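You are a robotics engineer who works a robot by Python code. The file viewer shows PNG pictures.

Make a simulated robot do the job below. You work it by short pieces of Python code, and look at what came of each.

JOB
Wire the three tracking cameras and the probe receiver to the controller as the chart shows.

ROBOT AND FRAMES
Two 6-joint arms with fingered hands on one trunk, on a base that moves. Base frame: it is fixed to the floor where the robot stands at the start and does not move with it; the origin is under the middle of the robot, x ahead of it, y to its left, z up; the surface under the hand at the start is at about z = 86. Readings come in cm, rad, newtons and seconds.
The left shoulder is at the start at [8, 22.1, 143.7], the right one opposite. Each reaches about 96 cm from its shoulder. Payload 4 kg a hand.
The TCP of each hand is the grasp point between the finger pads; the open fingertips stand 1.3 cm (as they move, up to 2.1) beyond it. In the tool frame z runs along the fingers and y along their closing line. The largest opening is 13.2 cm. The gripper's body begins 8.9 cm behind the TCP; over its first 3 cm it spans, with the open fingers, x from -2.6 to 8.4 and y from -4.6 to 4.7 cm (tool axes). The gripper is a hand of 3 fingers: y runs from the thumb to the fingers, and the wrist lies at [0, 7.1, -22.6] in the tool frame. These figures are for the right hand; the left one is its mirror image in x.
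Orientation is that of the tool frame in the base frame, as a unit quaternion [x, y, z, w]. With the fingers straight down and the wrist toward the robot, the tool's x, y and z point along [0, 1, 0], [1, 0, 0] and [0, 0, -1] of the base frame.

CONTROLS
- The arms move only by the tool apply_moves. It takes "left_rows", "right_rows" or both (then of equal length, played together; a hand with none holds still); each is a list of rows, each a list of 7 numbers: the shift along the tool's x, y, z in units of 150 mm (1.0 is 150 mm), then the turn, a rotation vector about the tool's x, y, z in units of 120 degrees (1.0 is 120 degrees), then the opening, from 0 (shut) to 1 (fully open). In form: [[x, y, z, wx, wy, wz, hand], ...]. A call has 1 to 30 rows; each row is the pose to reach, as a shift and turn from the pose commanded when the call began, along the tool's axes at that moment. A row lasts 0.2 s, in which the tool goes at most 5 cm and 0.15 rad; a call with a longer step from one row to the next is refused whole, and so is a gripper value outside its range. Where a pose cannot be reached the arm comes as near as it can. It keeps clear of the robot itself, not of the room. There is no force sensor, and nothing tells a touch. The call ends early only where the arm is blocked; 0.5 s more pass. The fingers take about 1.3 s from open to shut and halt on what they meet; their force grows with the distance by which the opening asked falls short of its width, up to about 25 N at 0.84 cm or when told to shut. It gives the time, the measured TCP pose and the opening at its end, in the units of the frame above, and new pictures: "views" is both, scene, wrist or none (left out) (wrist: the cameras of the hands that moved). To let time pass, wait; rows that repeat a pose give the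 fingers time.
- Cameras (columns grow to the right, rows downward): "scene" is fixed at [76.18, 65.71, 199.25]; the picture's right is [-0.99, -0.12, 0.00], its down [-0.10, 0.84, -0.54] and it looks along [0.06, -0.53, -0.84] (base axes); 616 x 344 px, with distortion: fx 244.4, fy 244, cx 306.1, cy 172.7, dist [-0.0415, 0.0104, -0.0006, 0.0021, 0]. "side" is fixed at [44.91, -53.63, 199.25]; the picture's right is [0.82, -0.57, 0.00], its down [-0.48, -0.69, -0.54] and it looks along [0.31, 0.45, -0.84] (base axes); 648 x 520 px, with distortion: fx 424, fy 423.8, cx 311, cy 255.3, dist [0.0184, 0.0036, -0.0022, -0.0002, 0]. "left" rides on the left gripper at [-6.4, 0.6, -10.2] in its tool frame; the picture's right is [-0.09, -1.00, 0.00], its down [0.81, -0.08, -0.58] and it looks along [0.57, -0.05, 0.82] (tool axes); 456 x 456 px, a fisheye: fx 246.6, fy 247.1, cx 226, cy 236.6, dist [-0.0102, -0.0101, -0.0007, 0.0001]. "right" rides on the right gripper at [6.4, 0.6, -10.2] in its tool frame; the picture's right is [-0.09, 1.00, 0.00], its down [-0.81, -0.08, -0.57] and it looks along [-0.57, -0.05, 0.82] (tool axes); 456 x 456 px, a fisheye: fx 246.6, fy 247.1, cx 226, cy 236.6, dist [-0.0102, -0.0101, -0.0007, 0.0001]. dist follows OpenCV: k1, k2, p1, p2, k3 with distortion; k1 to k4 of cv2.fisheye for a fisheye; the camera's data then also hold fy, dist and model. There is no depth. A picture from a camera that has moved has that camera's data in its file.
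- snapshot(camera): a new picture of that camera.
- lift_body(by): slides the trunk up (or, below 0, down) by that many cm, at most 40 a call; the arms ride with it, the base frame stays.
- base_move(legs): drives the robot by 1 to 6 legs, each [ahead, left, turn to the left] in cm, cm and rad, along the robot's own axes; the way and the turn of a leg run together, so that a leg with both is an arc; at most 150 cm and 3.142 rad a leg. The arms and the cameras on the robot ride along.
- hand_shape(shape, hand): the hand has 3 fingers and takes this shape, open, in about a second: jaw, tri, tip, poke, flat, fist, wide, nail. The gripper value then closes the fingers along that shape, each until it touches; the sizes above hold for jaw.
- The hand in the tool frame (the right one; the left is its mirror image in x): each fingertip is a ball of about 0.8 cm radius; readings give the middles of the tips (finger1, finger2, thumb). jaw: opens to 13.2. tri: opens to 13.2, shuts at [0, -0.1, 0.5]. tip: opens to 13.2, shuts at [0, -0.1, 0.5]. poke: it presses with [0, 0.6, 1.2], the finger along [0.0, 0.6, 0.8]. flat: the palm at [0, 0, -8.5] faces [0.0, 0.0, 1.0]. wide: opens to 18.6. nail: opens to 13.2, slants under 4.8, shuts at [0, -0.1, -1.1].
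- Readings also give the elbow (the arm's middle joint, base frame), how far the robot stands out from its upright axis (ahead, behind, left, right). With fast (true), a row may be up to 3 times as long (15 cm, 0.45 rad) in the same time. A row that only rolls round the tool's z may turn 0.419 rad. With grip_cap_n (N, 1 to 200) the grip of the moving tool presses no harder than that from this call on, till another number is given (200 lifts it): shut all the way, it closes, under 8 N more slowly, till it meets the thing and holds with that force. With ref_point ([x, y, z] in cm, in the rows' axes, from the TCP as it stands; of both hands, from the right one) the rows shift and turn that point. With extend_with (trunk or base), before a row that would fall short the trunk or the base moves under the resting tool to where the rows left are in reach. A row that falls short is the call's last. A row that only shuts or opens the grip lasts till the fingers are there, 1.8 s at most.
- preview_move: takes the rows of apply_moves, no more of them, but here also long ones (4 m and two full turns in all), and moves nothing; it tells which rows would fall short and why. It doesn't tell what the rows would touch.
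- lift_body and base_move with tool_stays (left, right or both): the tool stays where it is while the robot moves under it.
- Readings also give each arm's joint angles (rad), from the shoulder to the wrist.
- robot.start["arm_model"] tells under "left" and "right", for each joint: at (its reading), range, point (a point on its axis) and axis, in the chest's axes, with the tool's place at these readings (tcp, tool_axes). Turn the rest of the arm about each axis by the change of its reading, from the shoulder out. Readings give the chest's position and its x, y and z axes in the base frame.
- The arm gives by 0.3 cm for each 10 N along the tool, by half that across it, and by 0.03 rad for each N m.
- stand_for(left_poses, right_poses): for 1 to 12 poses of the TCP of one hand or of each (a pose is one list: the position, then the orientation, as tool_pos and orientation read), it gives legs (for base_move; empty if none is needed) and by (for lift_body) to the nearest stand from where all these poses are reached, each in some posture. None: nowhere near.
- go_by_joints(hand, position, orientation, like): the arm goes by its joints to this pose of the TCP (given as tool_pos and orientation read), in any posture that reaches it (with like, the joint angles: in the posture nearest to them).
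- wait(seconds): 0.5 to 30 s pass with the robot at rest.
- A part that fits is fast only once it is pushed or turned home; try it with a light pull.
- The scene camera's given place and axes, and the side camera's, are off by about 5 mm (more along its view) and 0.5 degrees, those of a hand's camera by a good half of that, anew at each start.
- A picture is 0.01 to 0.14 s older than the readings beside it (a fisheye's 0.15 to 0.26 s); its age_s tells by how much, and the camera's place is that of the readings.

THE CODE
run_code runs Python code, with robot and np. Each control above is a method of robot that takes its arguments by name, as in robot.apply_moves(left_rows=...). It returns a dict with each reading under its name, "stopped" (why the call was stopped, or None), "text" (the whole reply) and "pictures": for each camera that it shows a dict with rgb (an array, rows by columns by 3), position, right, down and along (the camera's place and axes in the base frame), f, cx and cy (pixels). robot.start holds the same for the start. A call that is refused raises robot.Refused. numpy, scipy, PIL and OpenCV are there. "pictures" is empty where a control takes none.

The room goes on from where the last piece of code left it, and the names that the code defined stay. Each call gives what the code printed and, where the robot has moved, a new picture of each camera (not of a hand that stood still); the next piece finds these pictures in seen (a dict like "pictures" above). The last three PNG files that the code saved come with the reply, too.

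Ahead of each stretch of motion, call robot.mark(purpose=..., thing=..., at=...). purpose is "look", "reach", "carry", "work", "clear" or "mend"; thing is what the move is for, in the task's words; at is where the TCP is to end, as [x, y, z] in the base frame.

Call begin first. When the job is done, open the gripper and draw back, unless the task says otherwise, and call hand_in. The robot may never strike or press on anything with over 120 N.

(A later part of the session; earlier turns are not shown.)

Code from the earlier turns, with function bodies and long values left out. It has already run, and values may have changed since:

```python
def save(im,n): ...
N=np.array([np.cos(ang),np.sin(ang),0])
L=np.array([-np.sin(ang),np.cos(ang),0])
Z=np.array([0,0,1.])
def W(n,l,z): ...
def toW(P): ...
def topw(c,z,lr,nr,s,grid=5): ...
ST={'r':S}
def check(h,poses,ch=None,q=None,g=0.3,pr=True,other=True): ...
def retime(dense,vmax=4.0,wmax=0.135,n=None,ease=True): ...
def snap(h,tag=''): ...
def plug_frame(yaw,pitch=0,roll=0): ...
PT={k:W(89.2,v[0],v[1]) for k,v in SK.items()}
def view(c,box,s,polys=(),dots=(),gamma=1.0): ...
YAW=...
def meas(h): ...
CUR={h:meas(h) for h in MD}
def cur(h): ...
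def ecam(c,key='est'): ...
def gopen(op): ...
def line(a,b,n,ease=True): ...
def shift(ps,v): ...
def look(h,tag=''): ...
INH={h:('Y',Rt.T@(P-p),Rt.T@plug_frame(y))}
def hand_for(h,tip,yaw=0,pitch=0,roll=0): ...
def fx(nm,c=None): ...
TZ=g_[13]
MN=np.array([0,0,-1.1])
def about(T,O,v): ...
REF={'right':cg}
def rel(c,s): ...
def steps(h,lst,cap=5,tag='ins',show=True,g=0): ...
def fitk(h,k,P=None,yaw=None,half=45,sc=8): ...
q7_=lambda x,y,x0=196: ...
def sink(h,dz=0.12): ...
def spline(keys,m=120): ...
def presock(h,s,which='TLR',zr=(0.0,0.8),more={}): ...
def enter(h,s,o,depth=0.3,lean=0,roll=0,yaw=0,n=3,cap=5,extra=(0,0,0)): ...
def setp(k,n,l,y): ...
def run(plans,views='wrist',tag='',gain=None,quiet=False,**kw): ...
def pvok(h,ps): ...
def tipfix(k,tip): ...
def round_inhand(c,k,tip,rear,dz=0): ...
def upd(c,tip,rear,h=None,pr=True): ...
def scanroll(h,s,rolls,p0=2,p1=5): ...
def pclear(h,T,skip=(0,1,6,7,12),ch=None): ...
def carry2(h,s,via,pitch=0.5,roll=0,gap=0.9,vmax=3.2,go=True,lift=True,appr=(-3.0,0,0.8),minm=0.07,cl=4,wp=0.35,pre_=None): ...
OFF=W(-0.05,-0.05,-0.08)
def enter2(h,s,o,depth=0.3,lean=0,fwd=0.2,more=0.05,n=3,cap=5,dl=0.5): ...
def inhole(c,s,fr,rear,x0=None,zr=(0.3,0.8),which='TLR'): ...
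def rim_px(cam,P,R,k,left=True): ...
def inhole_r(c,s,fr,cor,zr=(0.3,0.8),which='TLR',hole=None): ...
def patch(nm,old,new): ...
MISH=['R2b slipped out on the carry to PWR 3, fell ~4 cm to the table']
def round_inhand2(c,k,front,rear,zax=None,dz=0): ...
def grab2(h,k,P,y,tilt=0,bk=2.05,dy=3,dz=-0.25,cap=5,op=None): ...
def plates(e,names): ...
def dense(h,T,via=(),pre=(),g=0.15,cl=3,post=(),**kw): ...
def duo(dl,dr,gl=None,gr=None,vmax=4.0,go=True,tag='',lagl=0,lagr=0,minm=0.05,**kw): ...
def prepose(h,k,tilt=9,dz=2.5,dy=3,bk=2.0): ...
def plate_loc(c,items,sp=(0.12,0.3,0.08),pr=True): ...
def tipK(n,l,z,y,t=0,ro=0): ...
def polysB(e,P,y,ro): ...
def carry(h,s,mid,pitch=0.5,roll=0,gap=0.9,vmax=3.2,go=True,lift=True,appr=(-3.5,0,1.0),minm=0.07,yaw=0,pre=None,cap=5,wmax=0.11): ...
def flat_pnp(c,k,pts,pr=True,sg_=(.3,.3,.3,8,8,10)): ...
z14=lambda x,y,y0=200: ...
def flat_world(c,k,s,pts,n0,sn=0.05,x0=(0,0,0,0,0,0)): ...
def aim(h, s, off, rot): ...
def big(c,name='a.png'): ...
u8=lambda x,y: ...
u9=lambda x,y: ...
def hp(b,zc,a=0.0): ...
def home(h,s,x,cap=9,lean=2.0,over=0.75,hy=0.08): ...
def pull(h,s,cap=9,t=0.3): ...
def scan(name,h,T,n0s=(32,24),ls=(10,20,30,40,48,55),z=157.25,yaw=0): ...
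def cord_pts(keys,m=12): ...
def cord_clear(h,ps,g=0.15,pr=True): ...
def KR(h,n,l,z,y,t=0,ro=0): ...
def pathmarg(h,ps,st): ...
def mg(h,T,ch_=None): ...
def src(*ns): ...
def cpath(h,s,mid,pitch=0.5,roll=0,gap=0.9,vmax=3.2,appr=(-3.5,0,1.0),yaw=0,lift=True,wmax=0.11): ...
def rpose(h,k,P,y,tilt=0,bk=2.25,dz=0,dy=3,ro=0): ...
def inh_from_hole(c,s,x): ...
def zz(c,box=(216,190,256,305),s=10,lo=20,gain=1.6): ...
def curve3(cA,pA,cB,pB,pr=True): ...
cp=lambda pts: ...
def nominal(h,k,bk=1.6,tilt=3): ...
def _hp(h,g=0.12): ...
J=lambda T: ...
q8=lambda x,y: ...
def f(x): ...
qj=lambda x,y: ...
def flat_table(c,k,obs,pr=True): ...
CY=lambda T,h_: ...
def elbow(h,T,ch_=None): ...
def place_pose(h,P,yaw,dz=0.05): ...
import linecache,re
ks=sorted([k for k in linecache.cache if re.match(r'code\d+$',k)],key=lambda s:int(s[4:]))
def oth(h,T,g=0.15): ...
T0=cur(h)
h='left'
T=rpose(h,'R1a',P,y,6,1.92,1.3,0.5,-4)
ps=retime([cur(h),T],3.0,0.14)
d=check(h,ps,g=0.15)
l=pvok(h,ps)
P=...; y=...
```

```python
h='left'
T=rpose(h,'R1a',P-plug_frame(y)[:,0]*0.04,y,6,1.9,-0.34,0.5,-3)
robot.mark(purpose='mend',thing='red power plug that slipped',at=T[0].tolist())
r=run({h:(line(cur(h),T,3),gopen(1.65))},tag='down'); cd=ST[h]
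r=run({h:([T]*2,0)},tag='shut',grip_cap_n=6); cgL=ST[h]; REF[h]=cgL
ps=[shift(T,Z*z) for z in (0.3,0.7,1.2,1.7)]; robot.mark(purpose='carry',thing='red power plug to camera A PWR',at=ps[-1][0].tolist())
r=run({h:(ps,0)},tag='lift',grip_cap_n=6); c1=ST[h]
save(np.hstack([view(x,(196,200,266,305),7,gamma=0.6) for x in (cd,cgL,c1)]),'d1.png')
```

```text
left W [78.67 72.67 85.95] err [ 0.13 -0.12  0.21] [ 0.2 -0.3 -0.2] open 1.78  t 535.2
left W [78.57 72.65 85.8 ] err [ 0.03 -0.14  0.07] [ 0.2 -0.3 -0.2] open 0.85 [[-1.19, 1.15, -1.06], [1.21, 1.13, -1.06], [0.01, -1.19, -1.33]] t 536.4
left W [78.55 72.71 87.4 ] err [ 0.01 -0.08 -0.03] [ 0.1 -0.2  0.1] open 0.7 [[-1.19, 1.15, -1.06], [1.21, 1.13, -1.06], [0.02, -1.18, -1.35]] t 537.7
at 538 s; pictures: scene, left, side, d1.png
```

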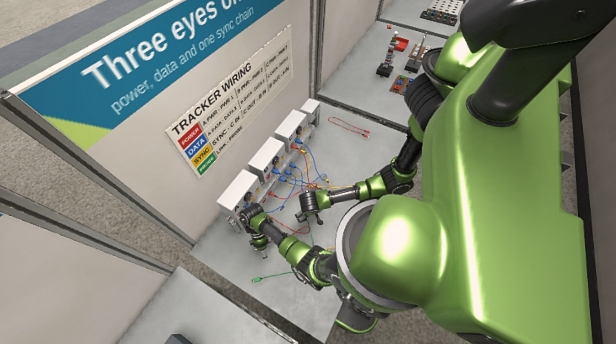

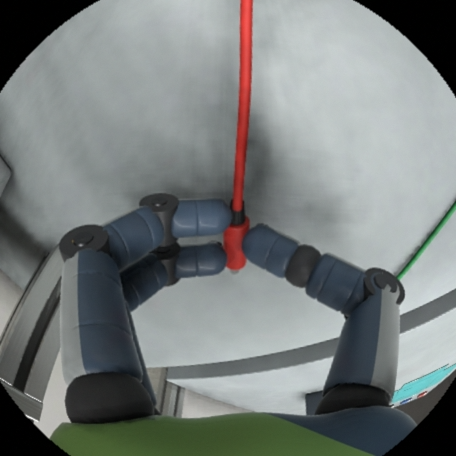

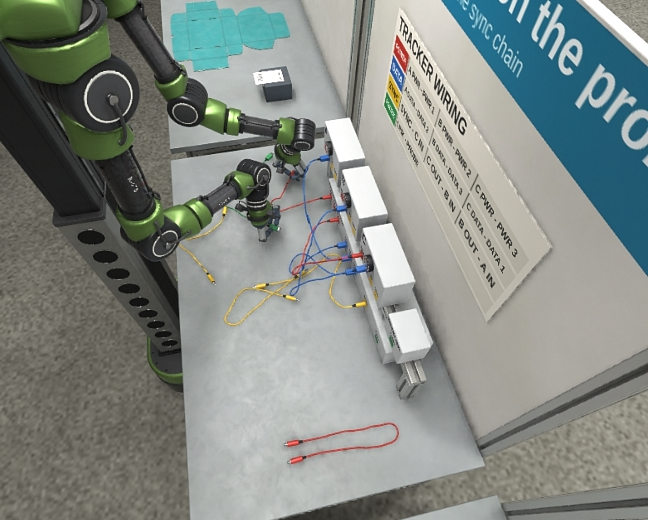

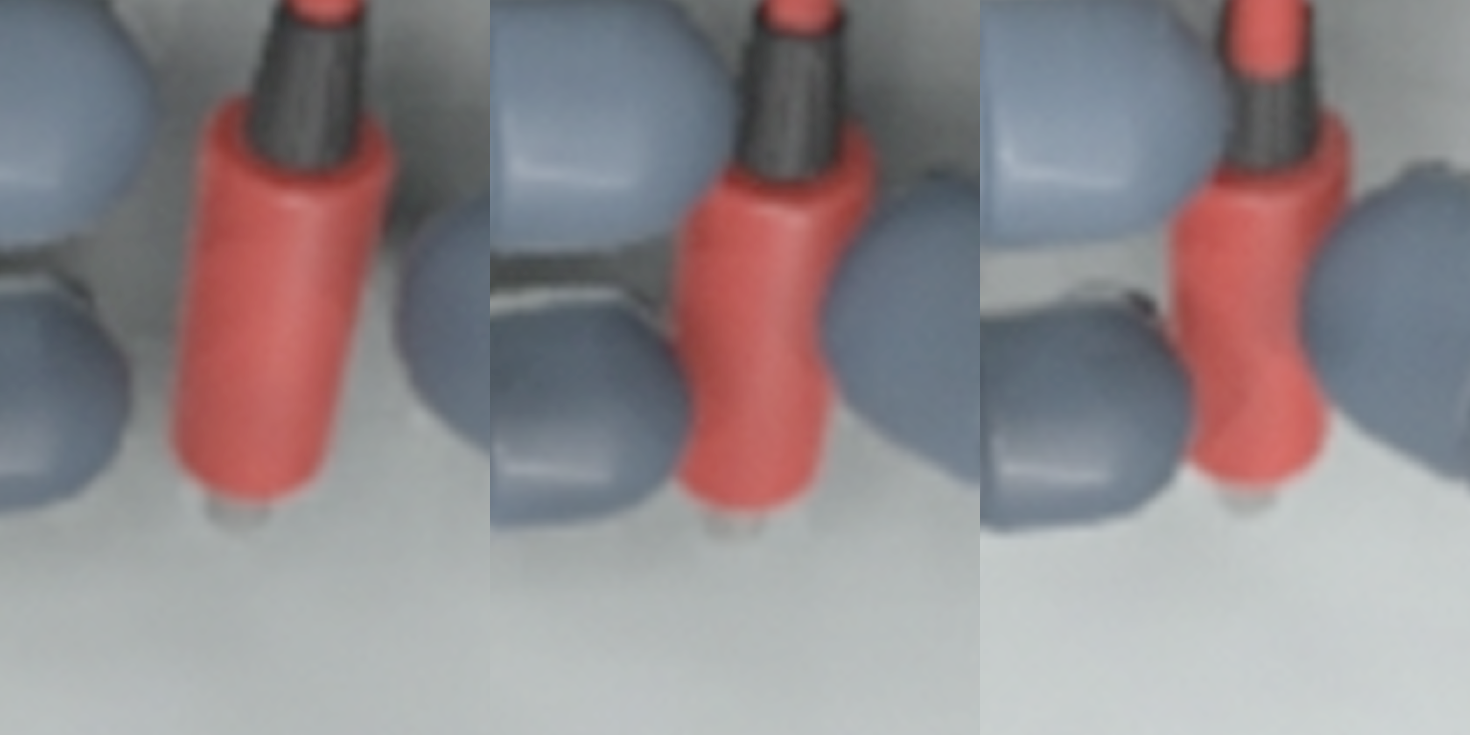

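```python
I=round_inhand2(cgL,'R',q7_(748,510),q7_(788,195))
I=round_inhand2(cd,'R',q7_(250,500),q7_(300,183))
print(toW(cgL['meas'][0]),toW(T[0]))
```

```text
len 2.75 mid [ 0.53 -0.11 -0.85] front [ 1.89 -0.15 -0.71] dir [ 0.994 -0.023  0.109]
len 2.79 mid [ 0.56 -0.1  -0.71] front [ 1.92 -0.1  -0.56] dir [0.994 0.001 0.111]
[78.5712192  72.65214158 85.80466437] [78.54075543 72.79053358 85.73331974]
at 538 s; pictures: none, as the robot has not moved
```

```python
h='left'; d_=plug_frame(y)[:,0]; Tn=shift(about(T,T[0]+T[1]@MN,plug_frame(y)[:,1]*1.0),d_*0.2-Z*0.02)
print('tilt',np.degrees(np.arcsin(Tn[1][:,2]@d_)).round(1))
robot.mark(purpose='mend',thing='red power plug: shift the grip forward',at=Tn[0].tolist())
Tu=shift(T,Z*0.3); run({h:([shift(T,Z*0.9),Tu],0)},views='none',grip_cap_n=6); CUR[h]=Tu
r=run({h:([Tu,shift(Tn,Z*0.15),Tn],gopen(1.6))},tag='down'); cd=ST[h]
save(view(cd,(196,200,266,305),7,gamma=0.6),'d1.png')
```

```text
tilt 5.0
left W [78.5  72.58 86.14] err [-0.04 -0.21  0.11] [ 0.2 -0.2  0.1] open 0.7 [[-1.19, 1.15, -1.06], [1.21, 1.13, -1.06], [0.02, -1.18, -1.35]] t 538.8
left W [78.5  72.77 85.73] err [-0.15 -0.16  0.02] [0.1 0.  0.3] open 1.69  t 540.4
at 540 s; pictures: scene, left, side, d1.png
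```

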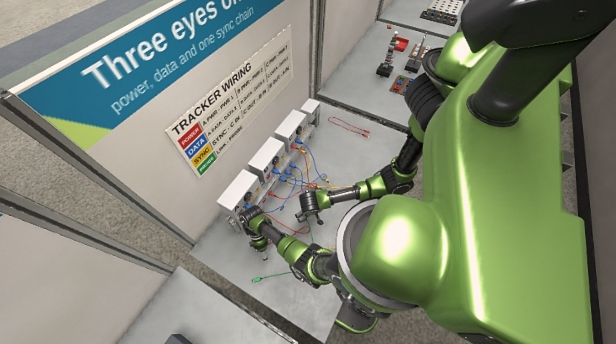

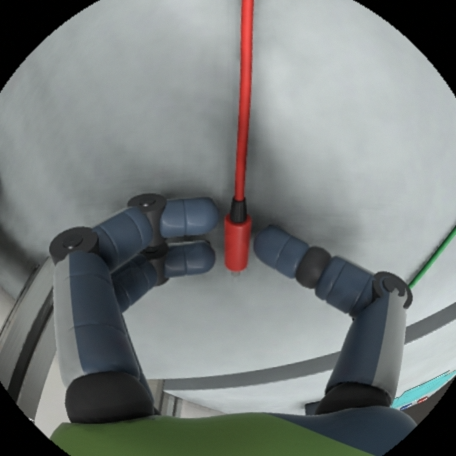

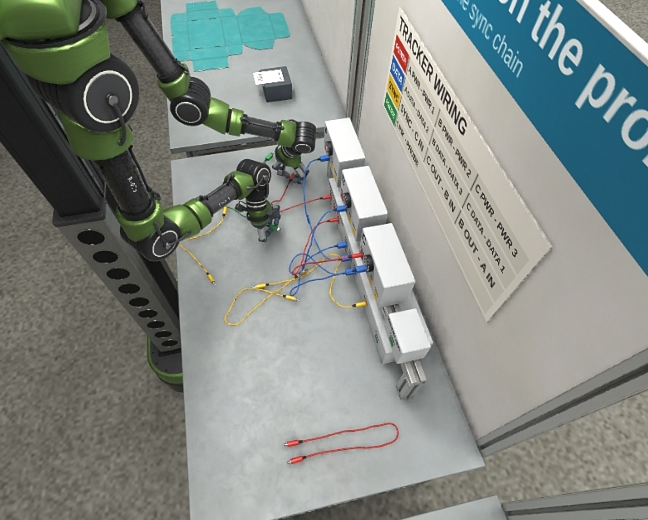

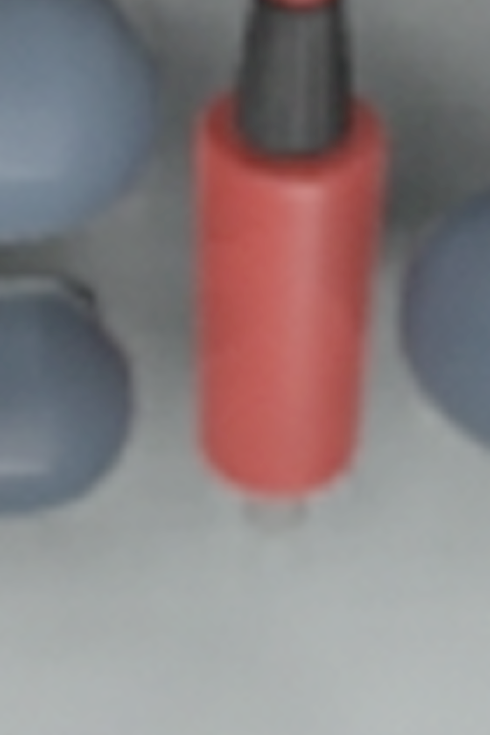

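```python
h='left'; I=round_inhand2(cd,'R',q7_(278,495),q7_(295,172))
robot.mark(purpose='mend',thing='red power plug: shift the grip forward',at=Tn[0].tolist())
Tn2=shift(Tn,d_*0.03)
r=run({h:([Tn2]*2,0)},tag='shut',grip_cap_n=6); cgL=ST[h]; REF[h]=cgL; T=Tn2
ps=[shift(T,Z*z) for z in (0.3,0.7,1.2,1.7)]; robot.mark(purpose='carry',thing='red power plug to camera A PWR',at=ps[-1][0].tolist())
r=run({h:(ps,0)},tag='lift',grip_cap_n=6); c1=ST[h]
save(np.hstack([view(x,(196,200,266,305),7,gamma=0.6) for x in (cd,cgL,c1)]),'d1.png')
```

```text
len 2.66 mid [ 0.29 -0.14 -0.96] front [ 1.65 -0.25 -0.85] dir [ 0.993 -0.079  0.083]
left W [78.63 72.77 85.83] err [-0.03 -0.19  0.12] [-0.  -0.   0.3] open 0.84 [[-1.24, 1.04, -1.1], [1.22, 1.1, -1.2], [0.04, -1.22, -1.25]] t 541.6
left W [78.73 72.85 87.41] err [ 0.07 -0.11 -0.  ] [ 0.  -0.   0.3] open 0.81 [[-1.24, 1.04, -1.1], [1.22, 1.1, -1.2], [-0.02, -1.3, -1.25]] t 543.0
at 543 s; pictures: scene, left, side, d1.png
```

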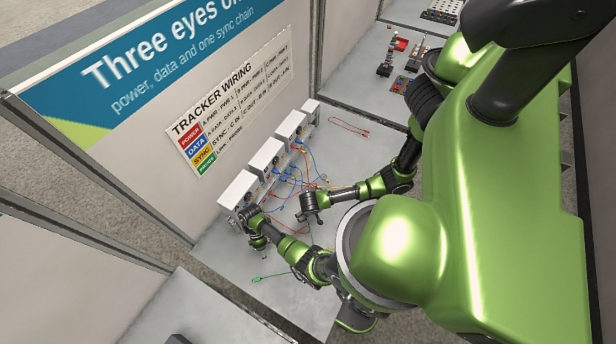

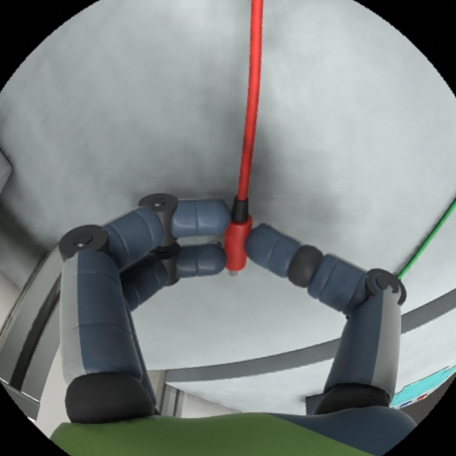

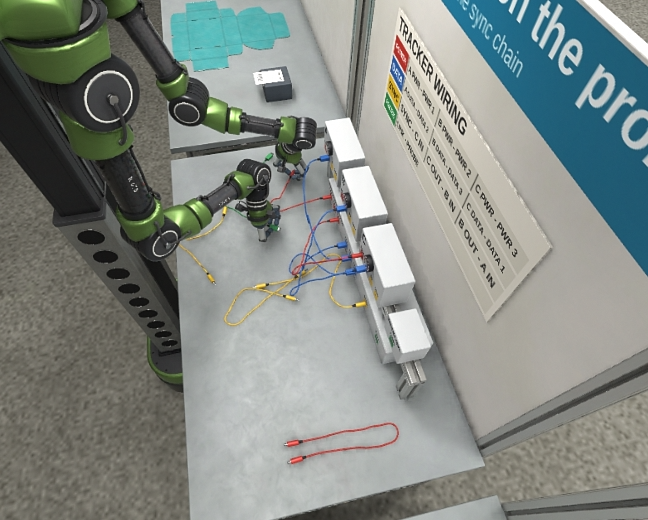

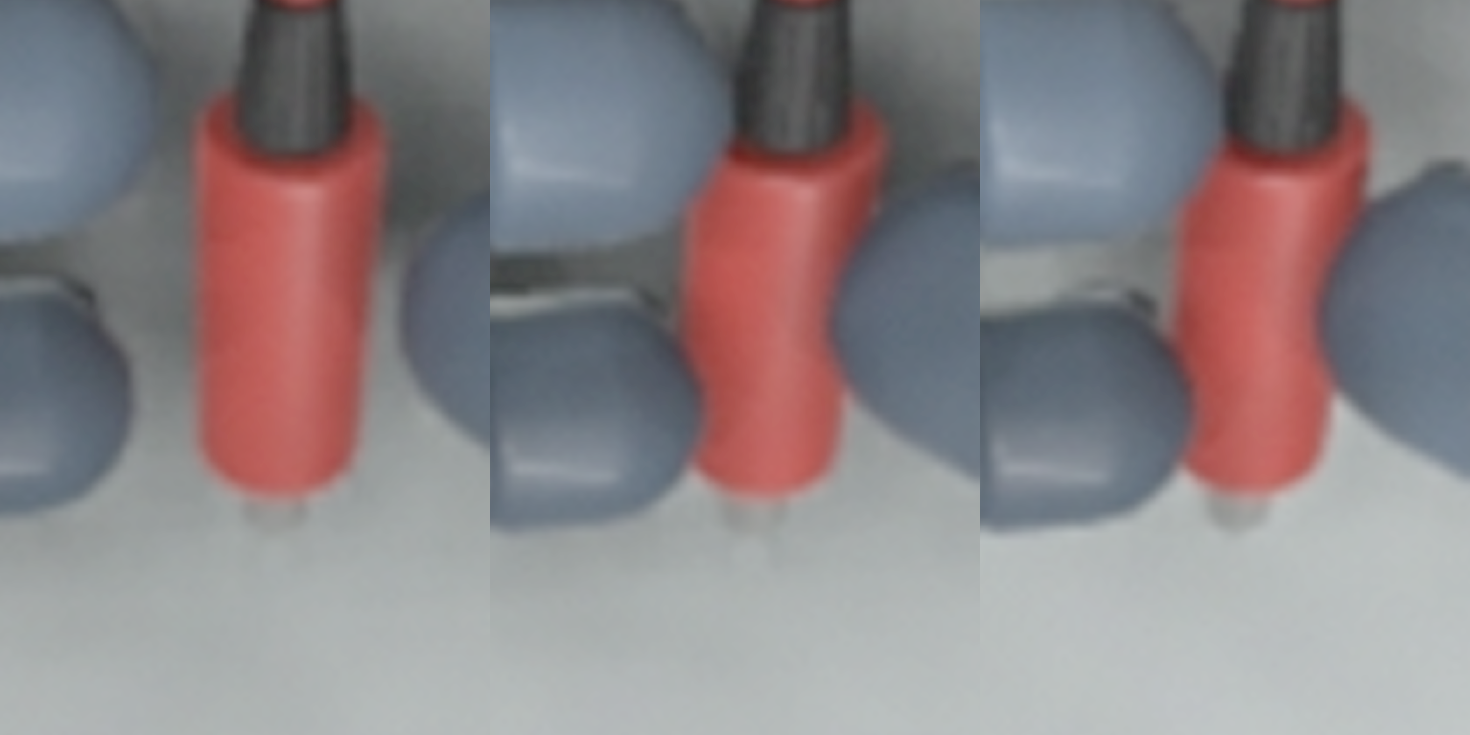

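```python
h='left'
INH['left']=round_inhand2(cgL,'R',q7_(762,496),q7_(793,170)); sink('left',0.03); upd(c1,q7_(1238,533),q7_(1285,168)); print(INH[h][1].round(2),INH[h][2][:,0].round(3))
mid=[KR(h,77.6,72.9,91.8,40,9,-11),KR(h,77,71.5,97,18,15,-19),KR(h,79.5,69,102,3,12,-23)]
ok=carry('left','APWR',mid,pitch=0.5,roll=-20,appr=(-3,0.3,0.3),lift=False,cap=6,vmax=2.8,go=False)
pl=cpath(h,'APWR',mid,pitch=0.5,roll=-20,appr=(-3,0.3,0.3),lift=False,vmax=2.8); cord_clear(h,pl,g=0.06)
T_=hand_for(h,PT['APWR']+0.5*N,0,0.5,-20); print(CY(T_,h),pclear(h,T_),'hand roll',np.degrees(np.arcsin(T_[1][:,2]@L)).round(1))
```

```text
len 2.73 mid [ 0.38 -0.16 -0.85] front [ 1.73 -0.22 -0.74] dir [ 0.995 -0.047  0.084]
in hand: fwd -0.02 left -0.02 yaw -1.6 pitch 0.2
[ 0.38 -0.13 -0.82] [ 0.996 -0.02   0.082]
left {'n': 14, 'marg': np.float64(0.09), 'at': 0, 'jstep': np.float64(0.13), 'clear': (0.5, 6, 3), 'cat': 13, 'other': np.float64(7.6), 'qend': [-0.17, 0.16, 1.65, -0.31, -1.77, -1.45]}
at face (0.3, 6, 3, 0.24) lean 5.1
preview: every row is in reach
NOT RUN [([79.0, 73.0, 88.0], 0.09), ([78.0, 73.0, 90.0], 0.14), ([78.0, 73.0, 92.0], 0.23), ([77.0, 72.0, 95.0], 0.33), ([78.0, 70.0, 99.0], 0.35), ([81.0, 68.0, 102.0], 0.25), ([85.0, 67.0, 102.0], 0.22)]
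{'B1': (19.7, 0, 35), 'B2': (28.4, 0, 20), 'B3': (1.5, 13, 7), 'R2': (19.9, 0, 9)} of 14
0.21394986886476675 (0.2, 6, 3, 0.25) hand roll -23.1
at 543 s; pictures: scene, side
```

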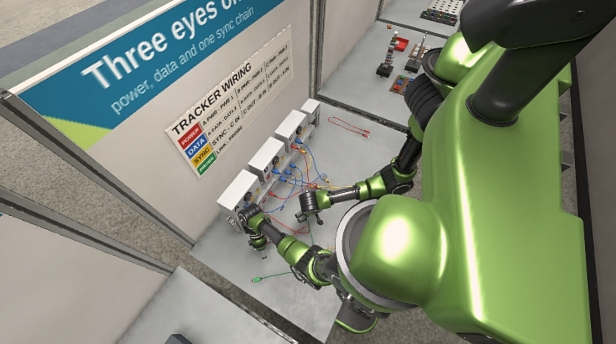

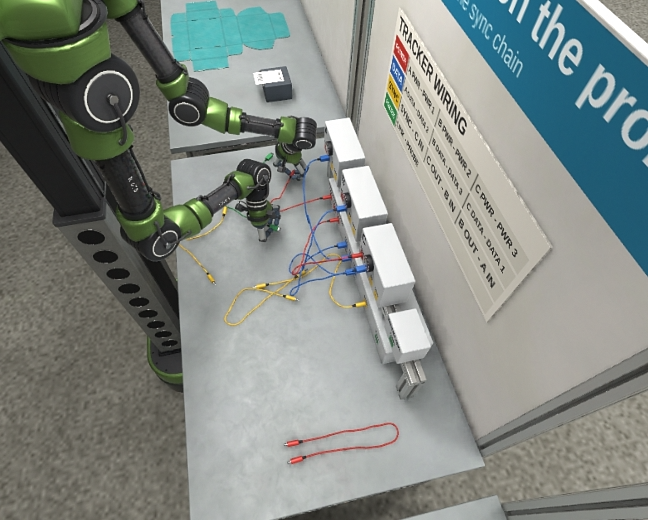

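```python
ok=carry('left','APWR',mid,pitch=0.5,roll=-21.5,appr=(-3,0.3,0.3),lift=False,cap=6,vmax=2.8,gap=0.6)
if ok: c=presock('left','APWR')
```

```text
left {'n': 14, 'marg': np.float64(0.09), 'at': 0, 'jstep': np.float64(0.13), 'clear': (0.4, 6, 3), 'cat': 13, 'other': np.float64(7.6), 'qend': [-0.15, 0.17, 1.64, -0.28, -1.76, -1.45]}
at face (0.4, 6, 3, 0.25) lean 5.1
preview: every row is in reach
left W [ 86.26  67.08 102.27] err [ 0.06 -0.13  0.06] [0.1 0.1 0.1] open 0.8 [[-1.24, 1.04, -1.1], [1.22, 1.1, -1.2], [-0.02, -1.3, -1.25]] t 546.3
loc-cmd [-0.04 -0.19 -0.09] loc-meas [-0.07 -0.13 -0.12] res {'T': 0.0, 'L': 0.01, 'R': 0.01}
tip-socket [-0.56 -0.21  0.02] yaw 0.1 pitch 0.4 roll -21.4 lean 5.1
at 546 s; pictures: scene, left, side, d1.png
```

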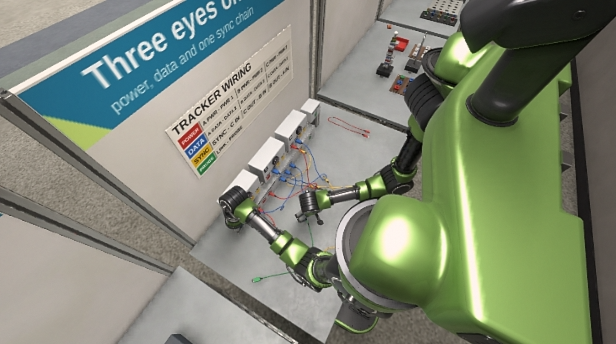

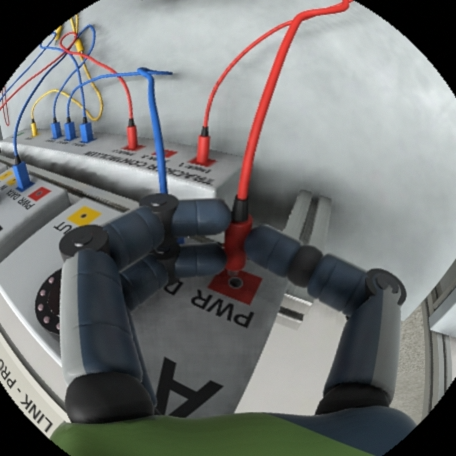

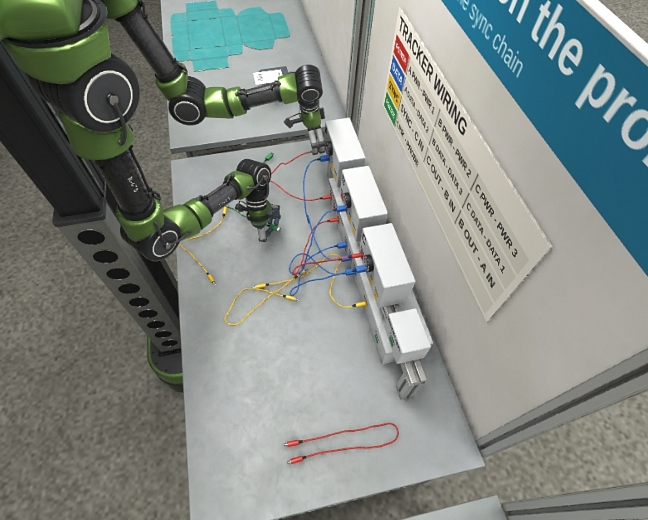

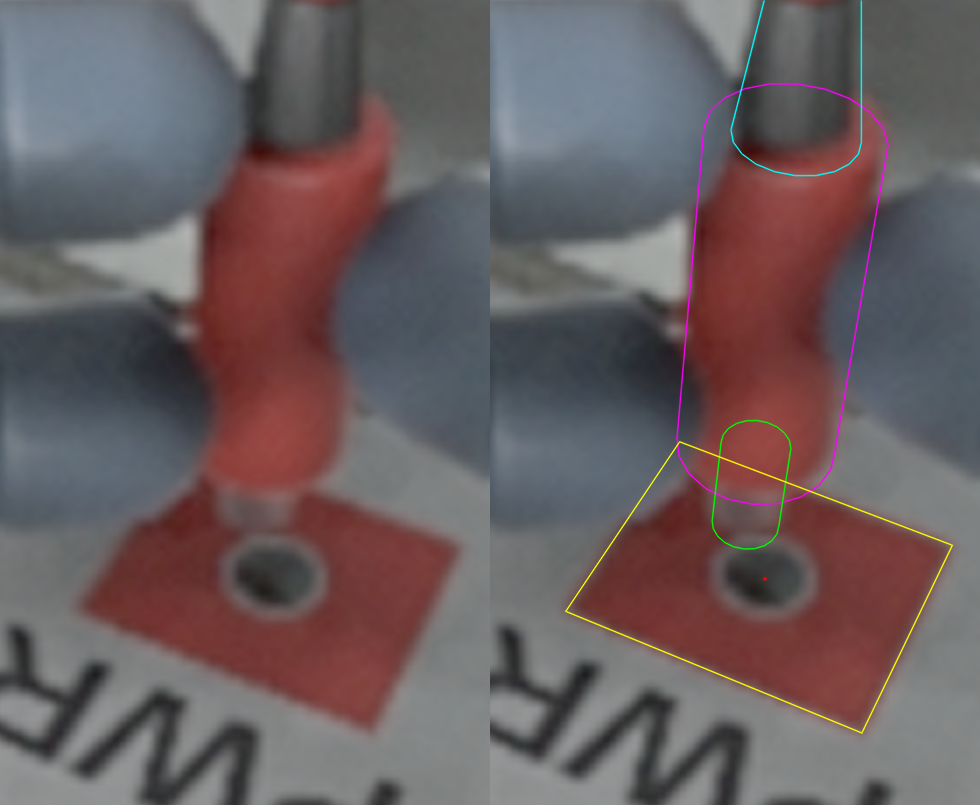

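```python
c=ST['left']; sink('left',0.04); upd(c,q7_(254,532),q7_(302,163)); o=rel(c,'APWR')
c=enter('left','APWR',o,depth=0.1,lean=0,n=3,cap=6)
```

```text
in hand: fwd -0.03 left -0.02 yaw -0.2 pitch 0.6
tip-socket [-0.56 -0.24  0.02] yaw 0.1 pitch 1.1 roll -21.4 lean 5.1
clear (0.5, 1, 5, 0.25)
left W [ 86.84  67.39 102.2 ] err [-0.05  0.   -0.01] [ 0.2 -0.   0. ] open 0.74 [[-1.24, 1.04, -1.1], [1.22, 1.1, -1.2], [-0.02, -1.19, -1.29]] t 547.6
at 548 s; pictures: scene, left, side, d1.png
```

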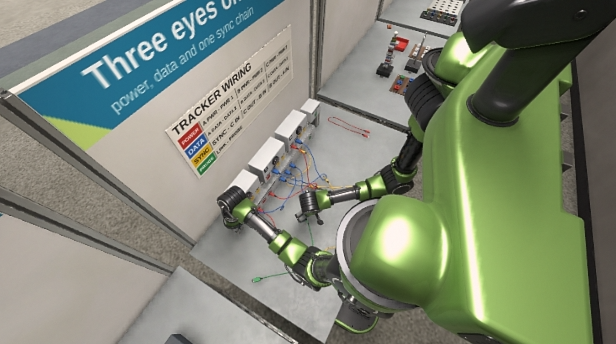

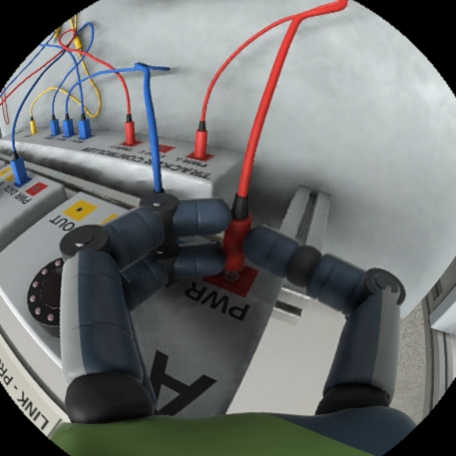

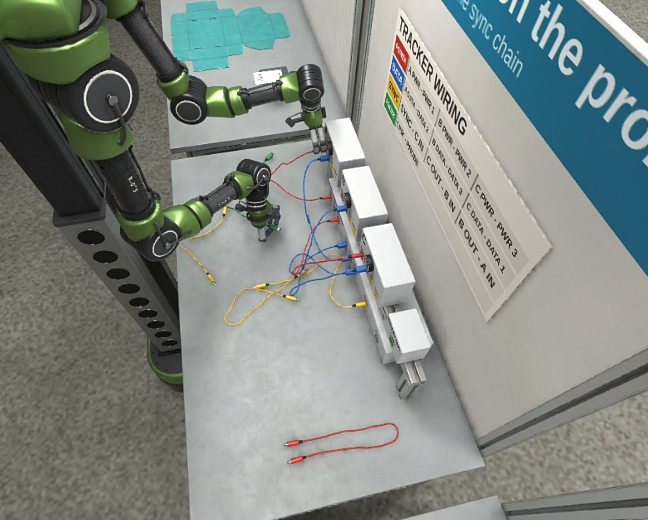

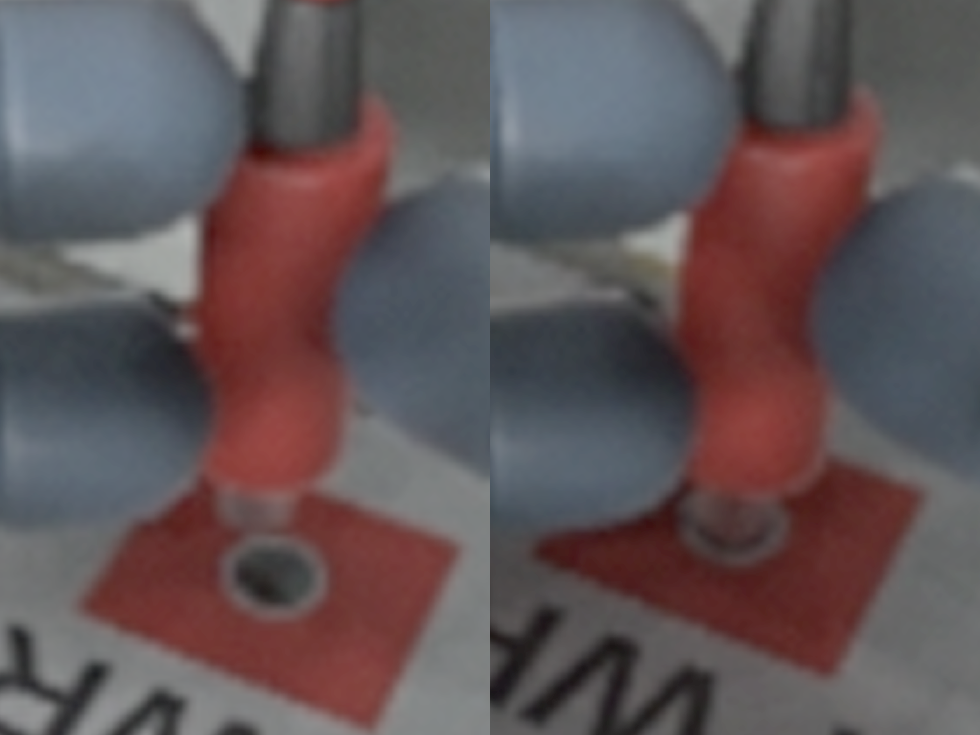

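```python
c=ST['left']
x=inhole(c,'APWR',(258,496),(298,146),which='TL')
big(c)
```

```text
loc-cmd [-0.15 -0.14 -0.12] loc-meas [-0.1  -0.15 -0.11] res {'T': 0.0, 'L': 0.0}
gap 0.71 yaw 1.6 pitch 7.2 res [-0.9 -0.1  0.2  0. ] mid in tool [ 0.53 -0.1  -0.57] was [ 0.39 -0.11 -0.79] grip off axis [-0.08 -0.34]
at 548 s; pictures: d2.png, a.png
```

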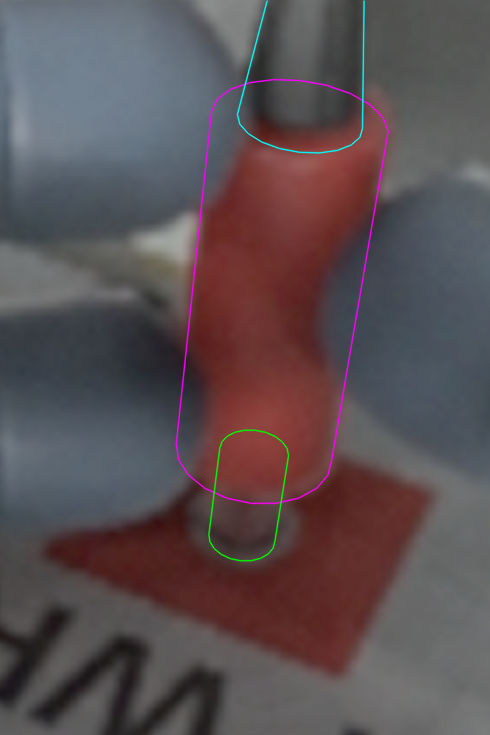

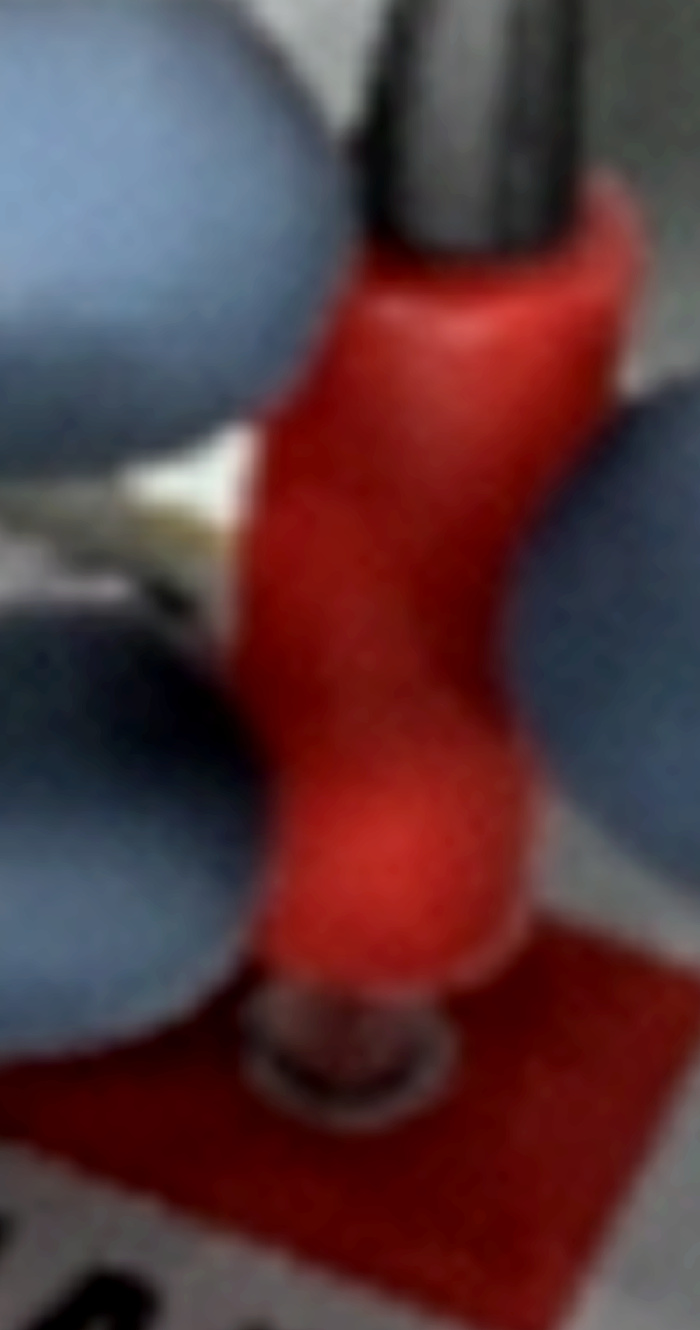

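```python
robot.mark(purpose='work',thing='red power plug into A PWR',at=(cur('left')[0]+W(0.15,0.06,0.32)).tolist())
c=steps('left',[((0.0,0.05,0.3),-0.2,3),((0.15,0.01,0.02),0,2)],cap=6)
```

```text
clear (0.3, 1, 5, 0.24)
left W [ 86.92  67.38 102.57] err [-0.12 -0.07  0.04] [ 0.1 -0.1  0.1] open 0.0 [[-1.2, 0.43, -1.2], [1.21, 0.33, -1.2], [0.03, -0.61, -1.3]] t 549.9
at 550 s; pictures: scene, left, side, d1.png
```

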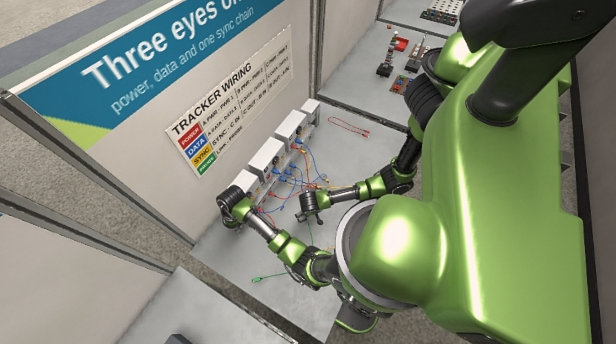

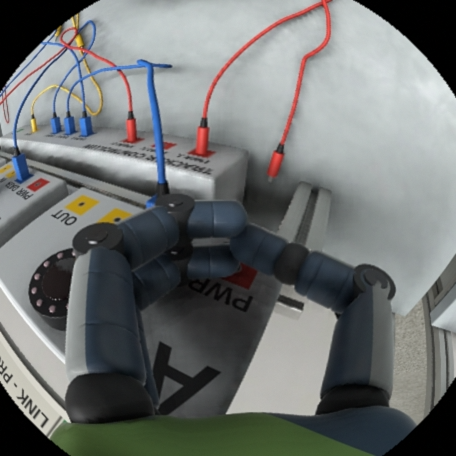

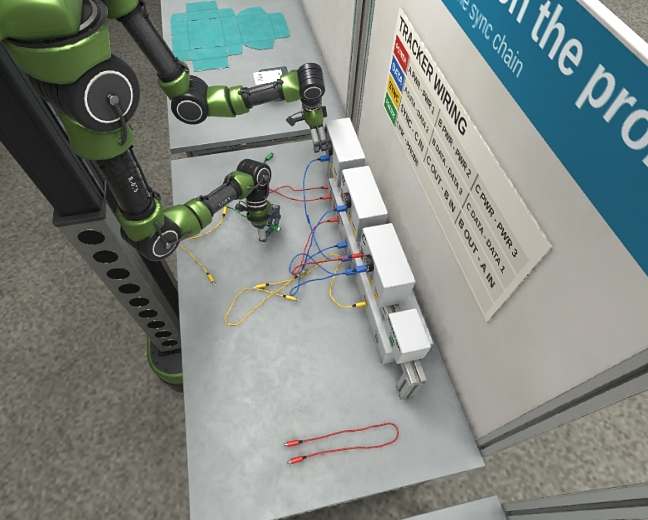

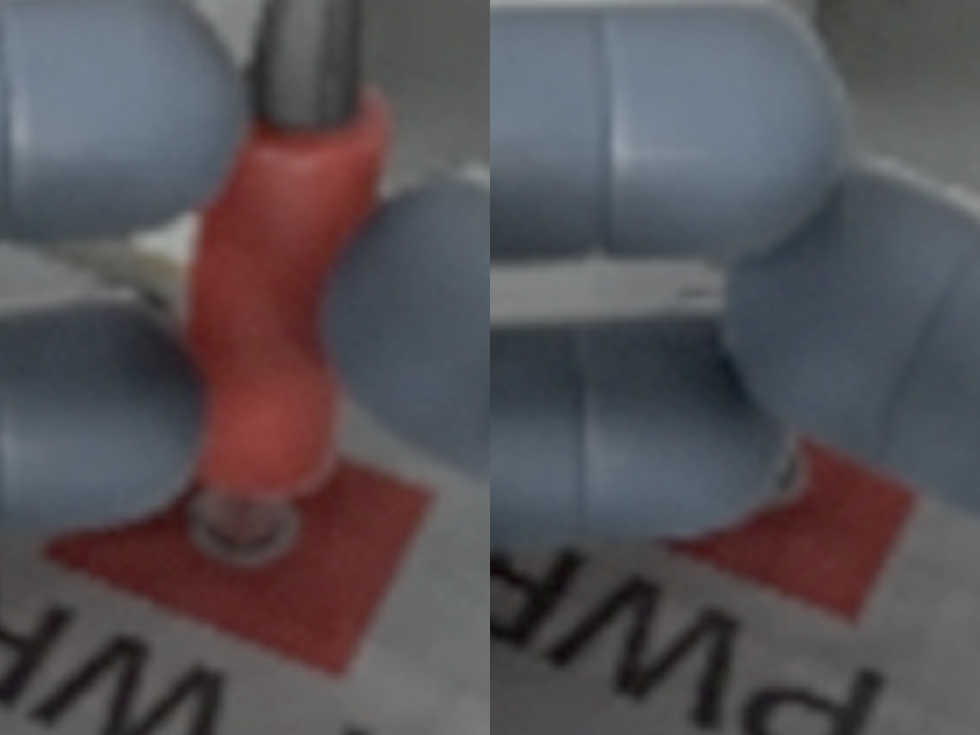

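```python
MISH.append('red R1a slipped out a second time at the mouth of A PWR and fell ~16 cm')
c=look('left'); c['meas']=meas('left')
e=ecam(c,'est')
save(np.hstack([topw(e,TZ+0.3,(80,52),(96,54),18),topw(fx('side',snap('side')),TZ+0.3,(80,52),(96,54),18),topw(fx('scene',snap('scene')),TZ+0.3,(80,52),(96,54),18)]),'map.png')
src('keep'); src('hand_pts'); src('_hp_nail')
```

```text
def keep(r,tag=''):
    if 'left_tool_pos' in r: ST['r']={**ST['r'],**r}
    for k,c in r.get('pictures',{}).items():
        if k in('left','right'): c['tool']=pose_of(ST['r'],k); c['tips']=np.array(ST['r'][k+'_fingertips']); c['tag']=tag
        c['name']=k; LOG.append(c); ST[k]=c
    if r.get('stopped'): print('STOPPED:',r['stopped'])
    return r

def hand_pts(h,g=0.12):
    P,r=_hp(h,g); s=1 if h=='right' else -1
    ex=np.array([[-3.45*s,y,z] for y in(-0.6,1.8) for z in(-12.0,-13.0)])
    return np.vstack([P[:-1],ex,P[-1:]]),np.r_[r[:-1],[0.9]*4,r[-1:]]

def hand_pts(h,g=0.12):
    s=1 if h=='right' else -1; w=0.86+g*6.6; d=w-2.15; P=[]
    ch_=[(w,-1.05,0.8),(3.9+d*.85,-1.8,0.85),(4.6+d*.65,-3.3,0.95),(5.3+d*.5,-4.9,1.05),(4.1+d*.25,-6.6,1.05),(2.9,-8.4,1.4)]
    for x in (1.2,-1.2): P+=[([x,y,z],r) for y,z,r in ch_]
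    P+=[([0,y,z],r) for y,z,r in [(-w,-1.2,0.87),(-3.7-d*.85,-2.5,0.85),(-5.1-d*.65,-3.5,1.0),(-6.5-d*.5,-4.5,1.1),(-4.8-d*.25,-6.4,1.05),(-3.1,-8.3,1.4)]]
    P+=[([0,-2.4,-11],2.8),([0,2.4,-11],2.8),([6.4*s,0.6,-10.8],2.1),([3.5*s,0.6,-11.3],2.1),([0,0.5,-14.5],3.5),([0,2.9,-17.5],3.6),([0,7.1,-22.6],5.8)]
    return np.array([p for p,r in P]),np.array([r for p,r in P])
at 550 s; pictures: map.png
```

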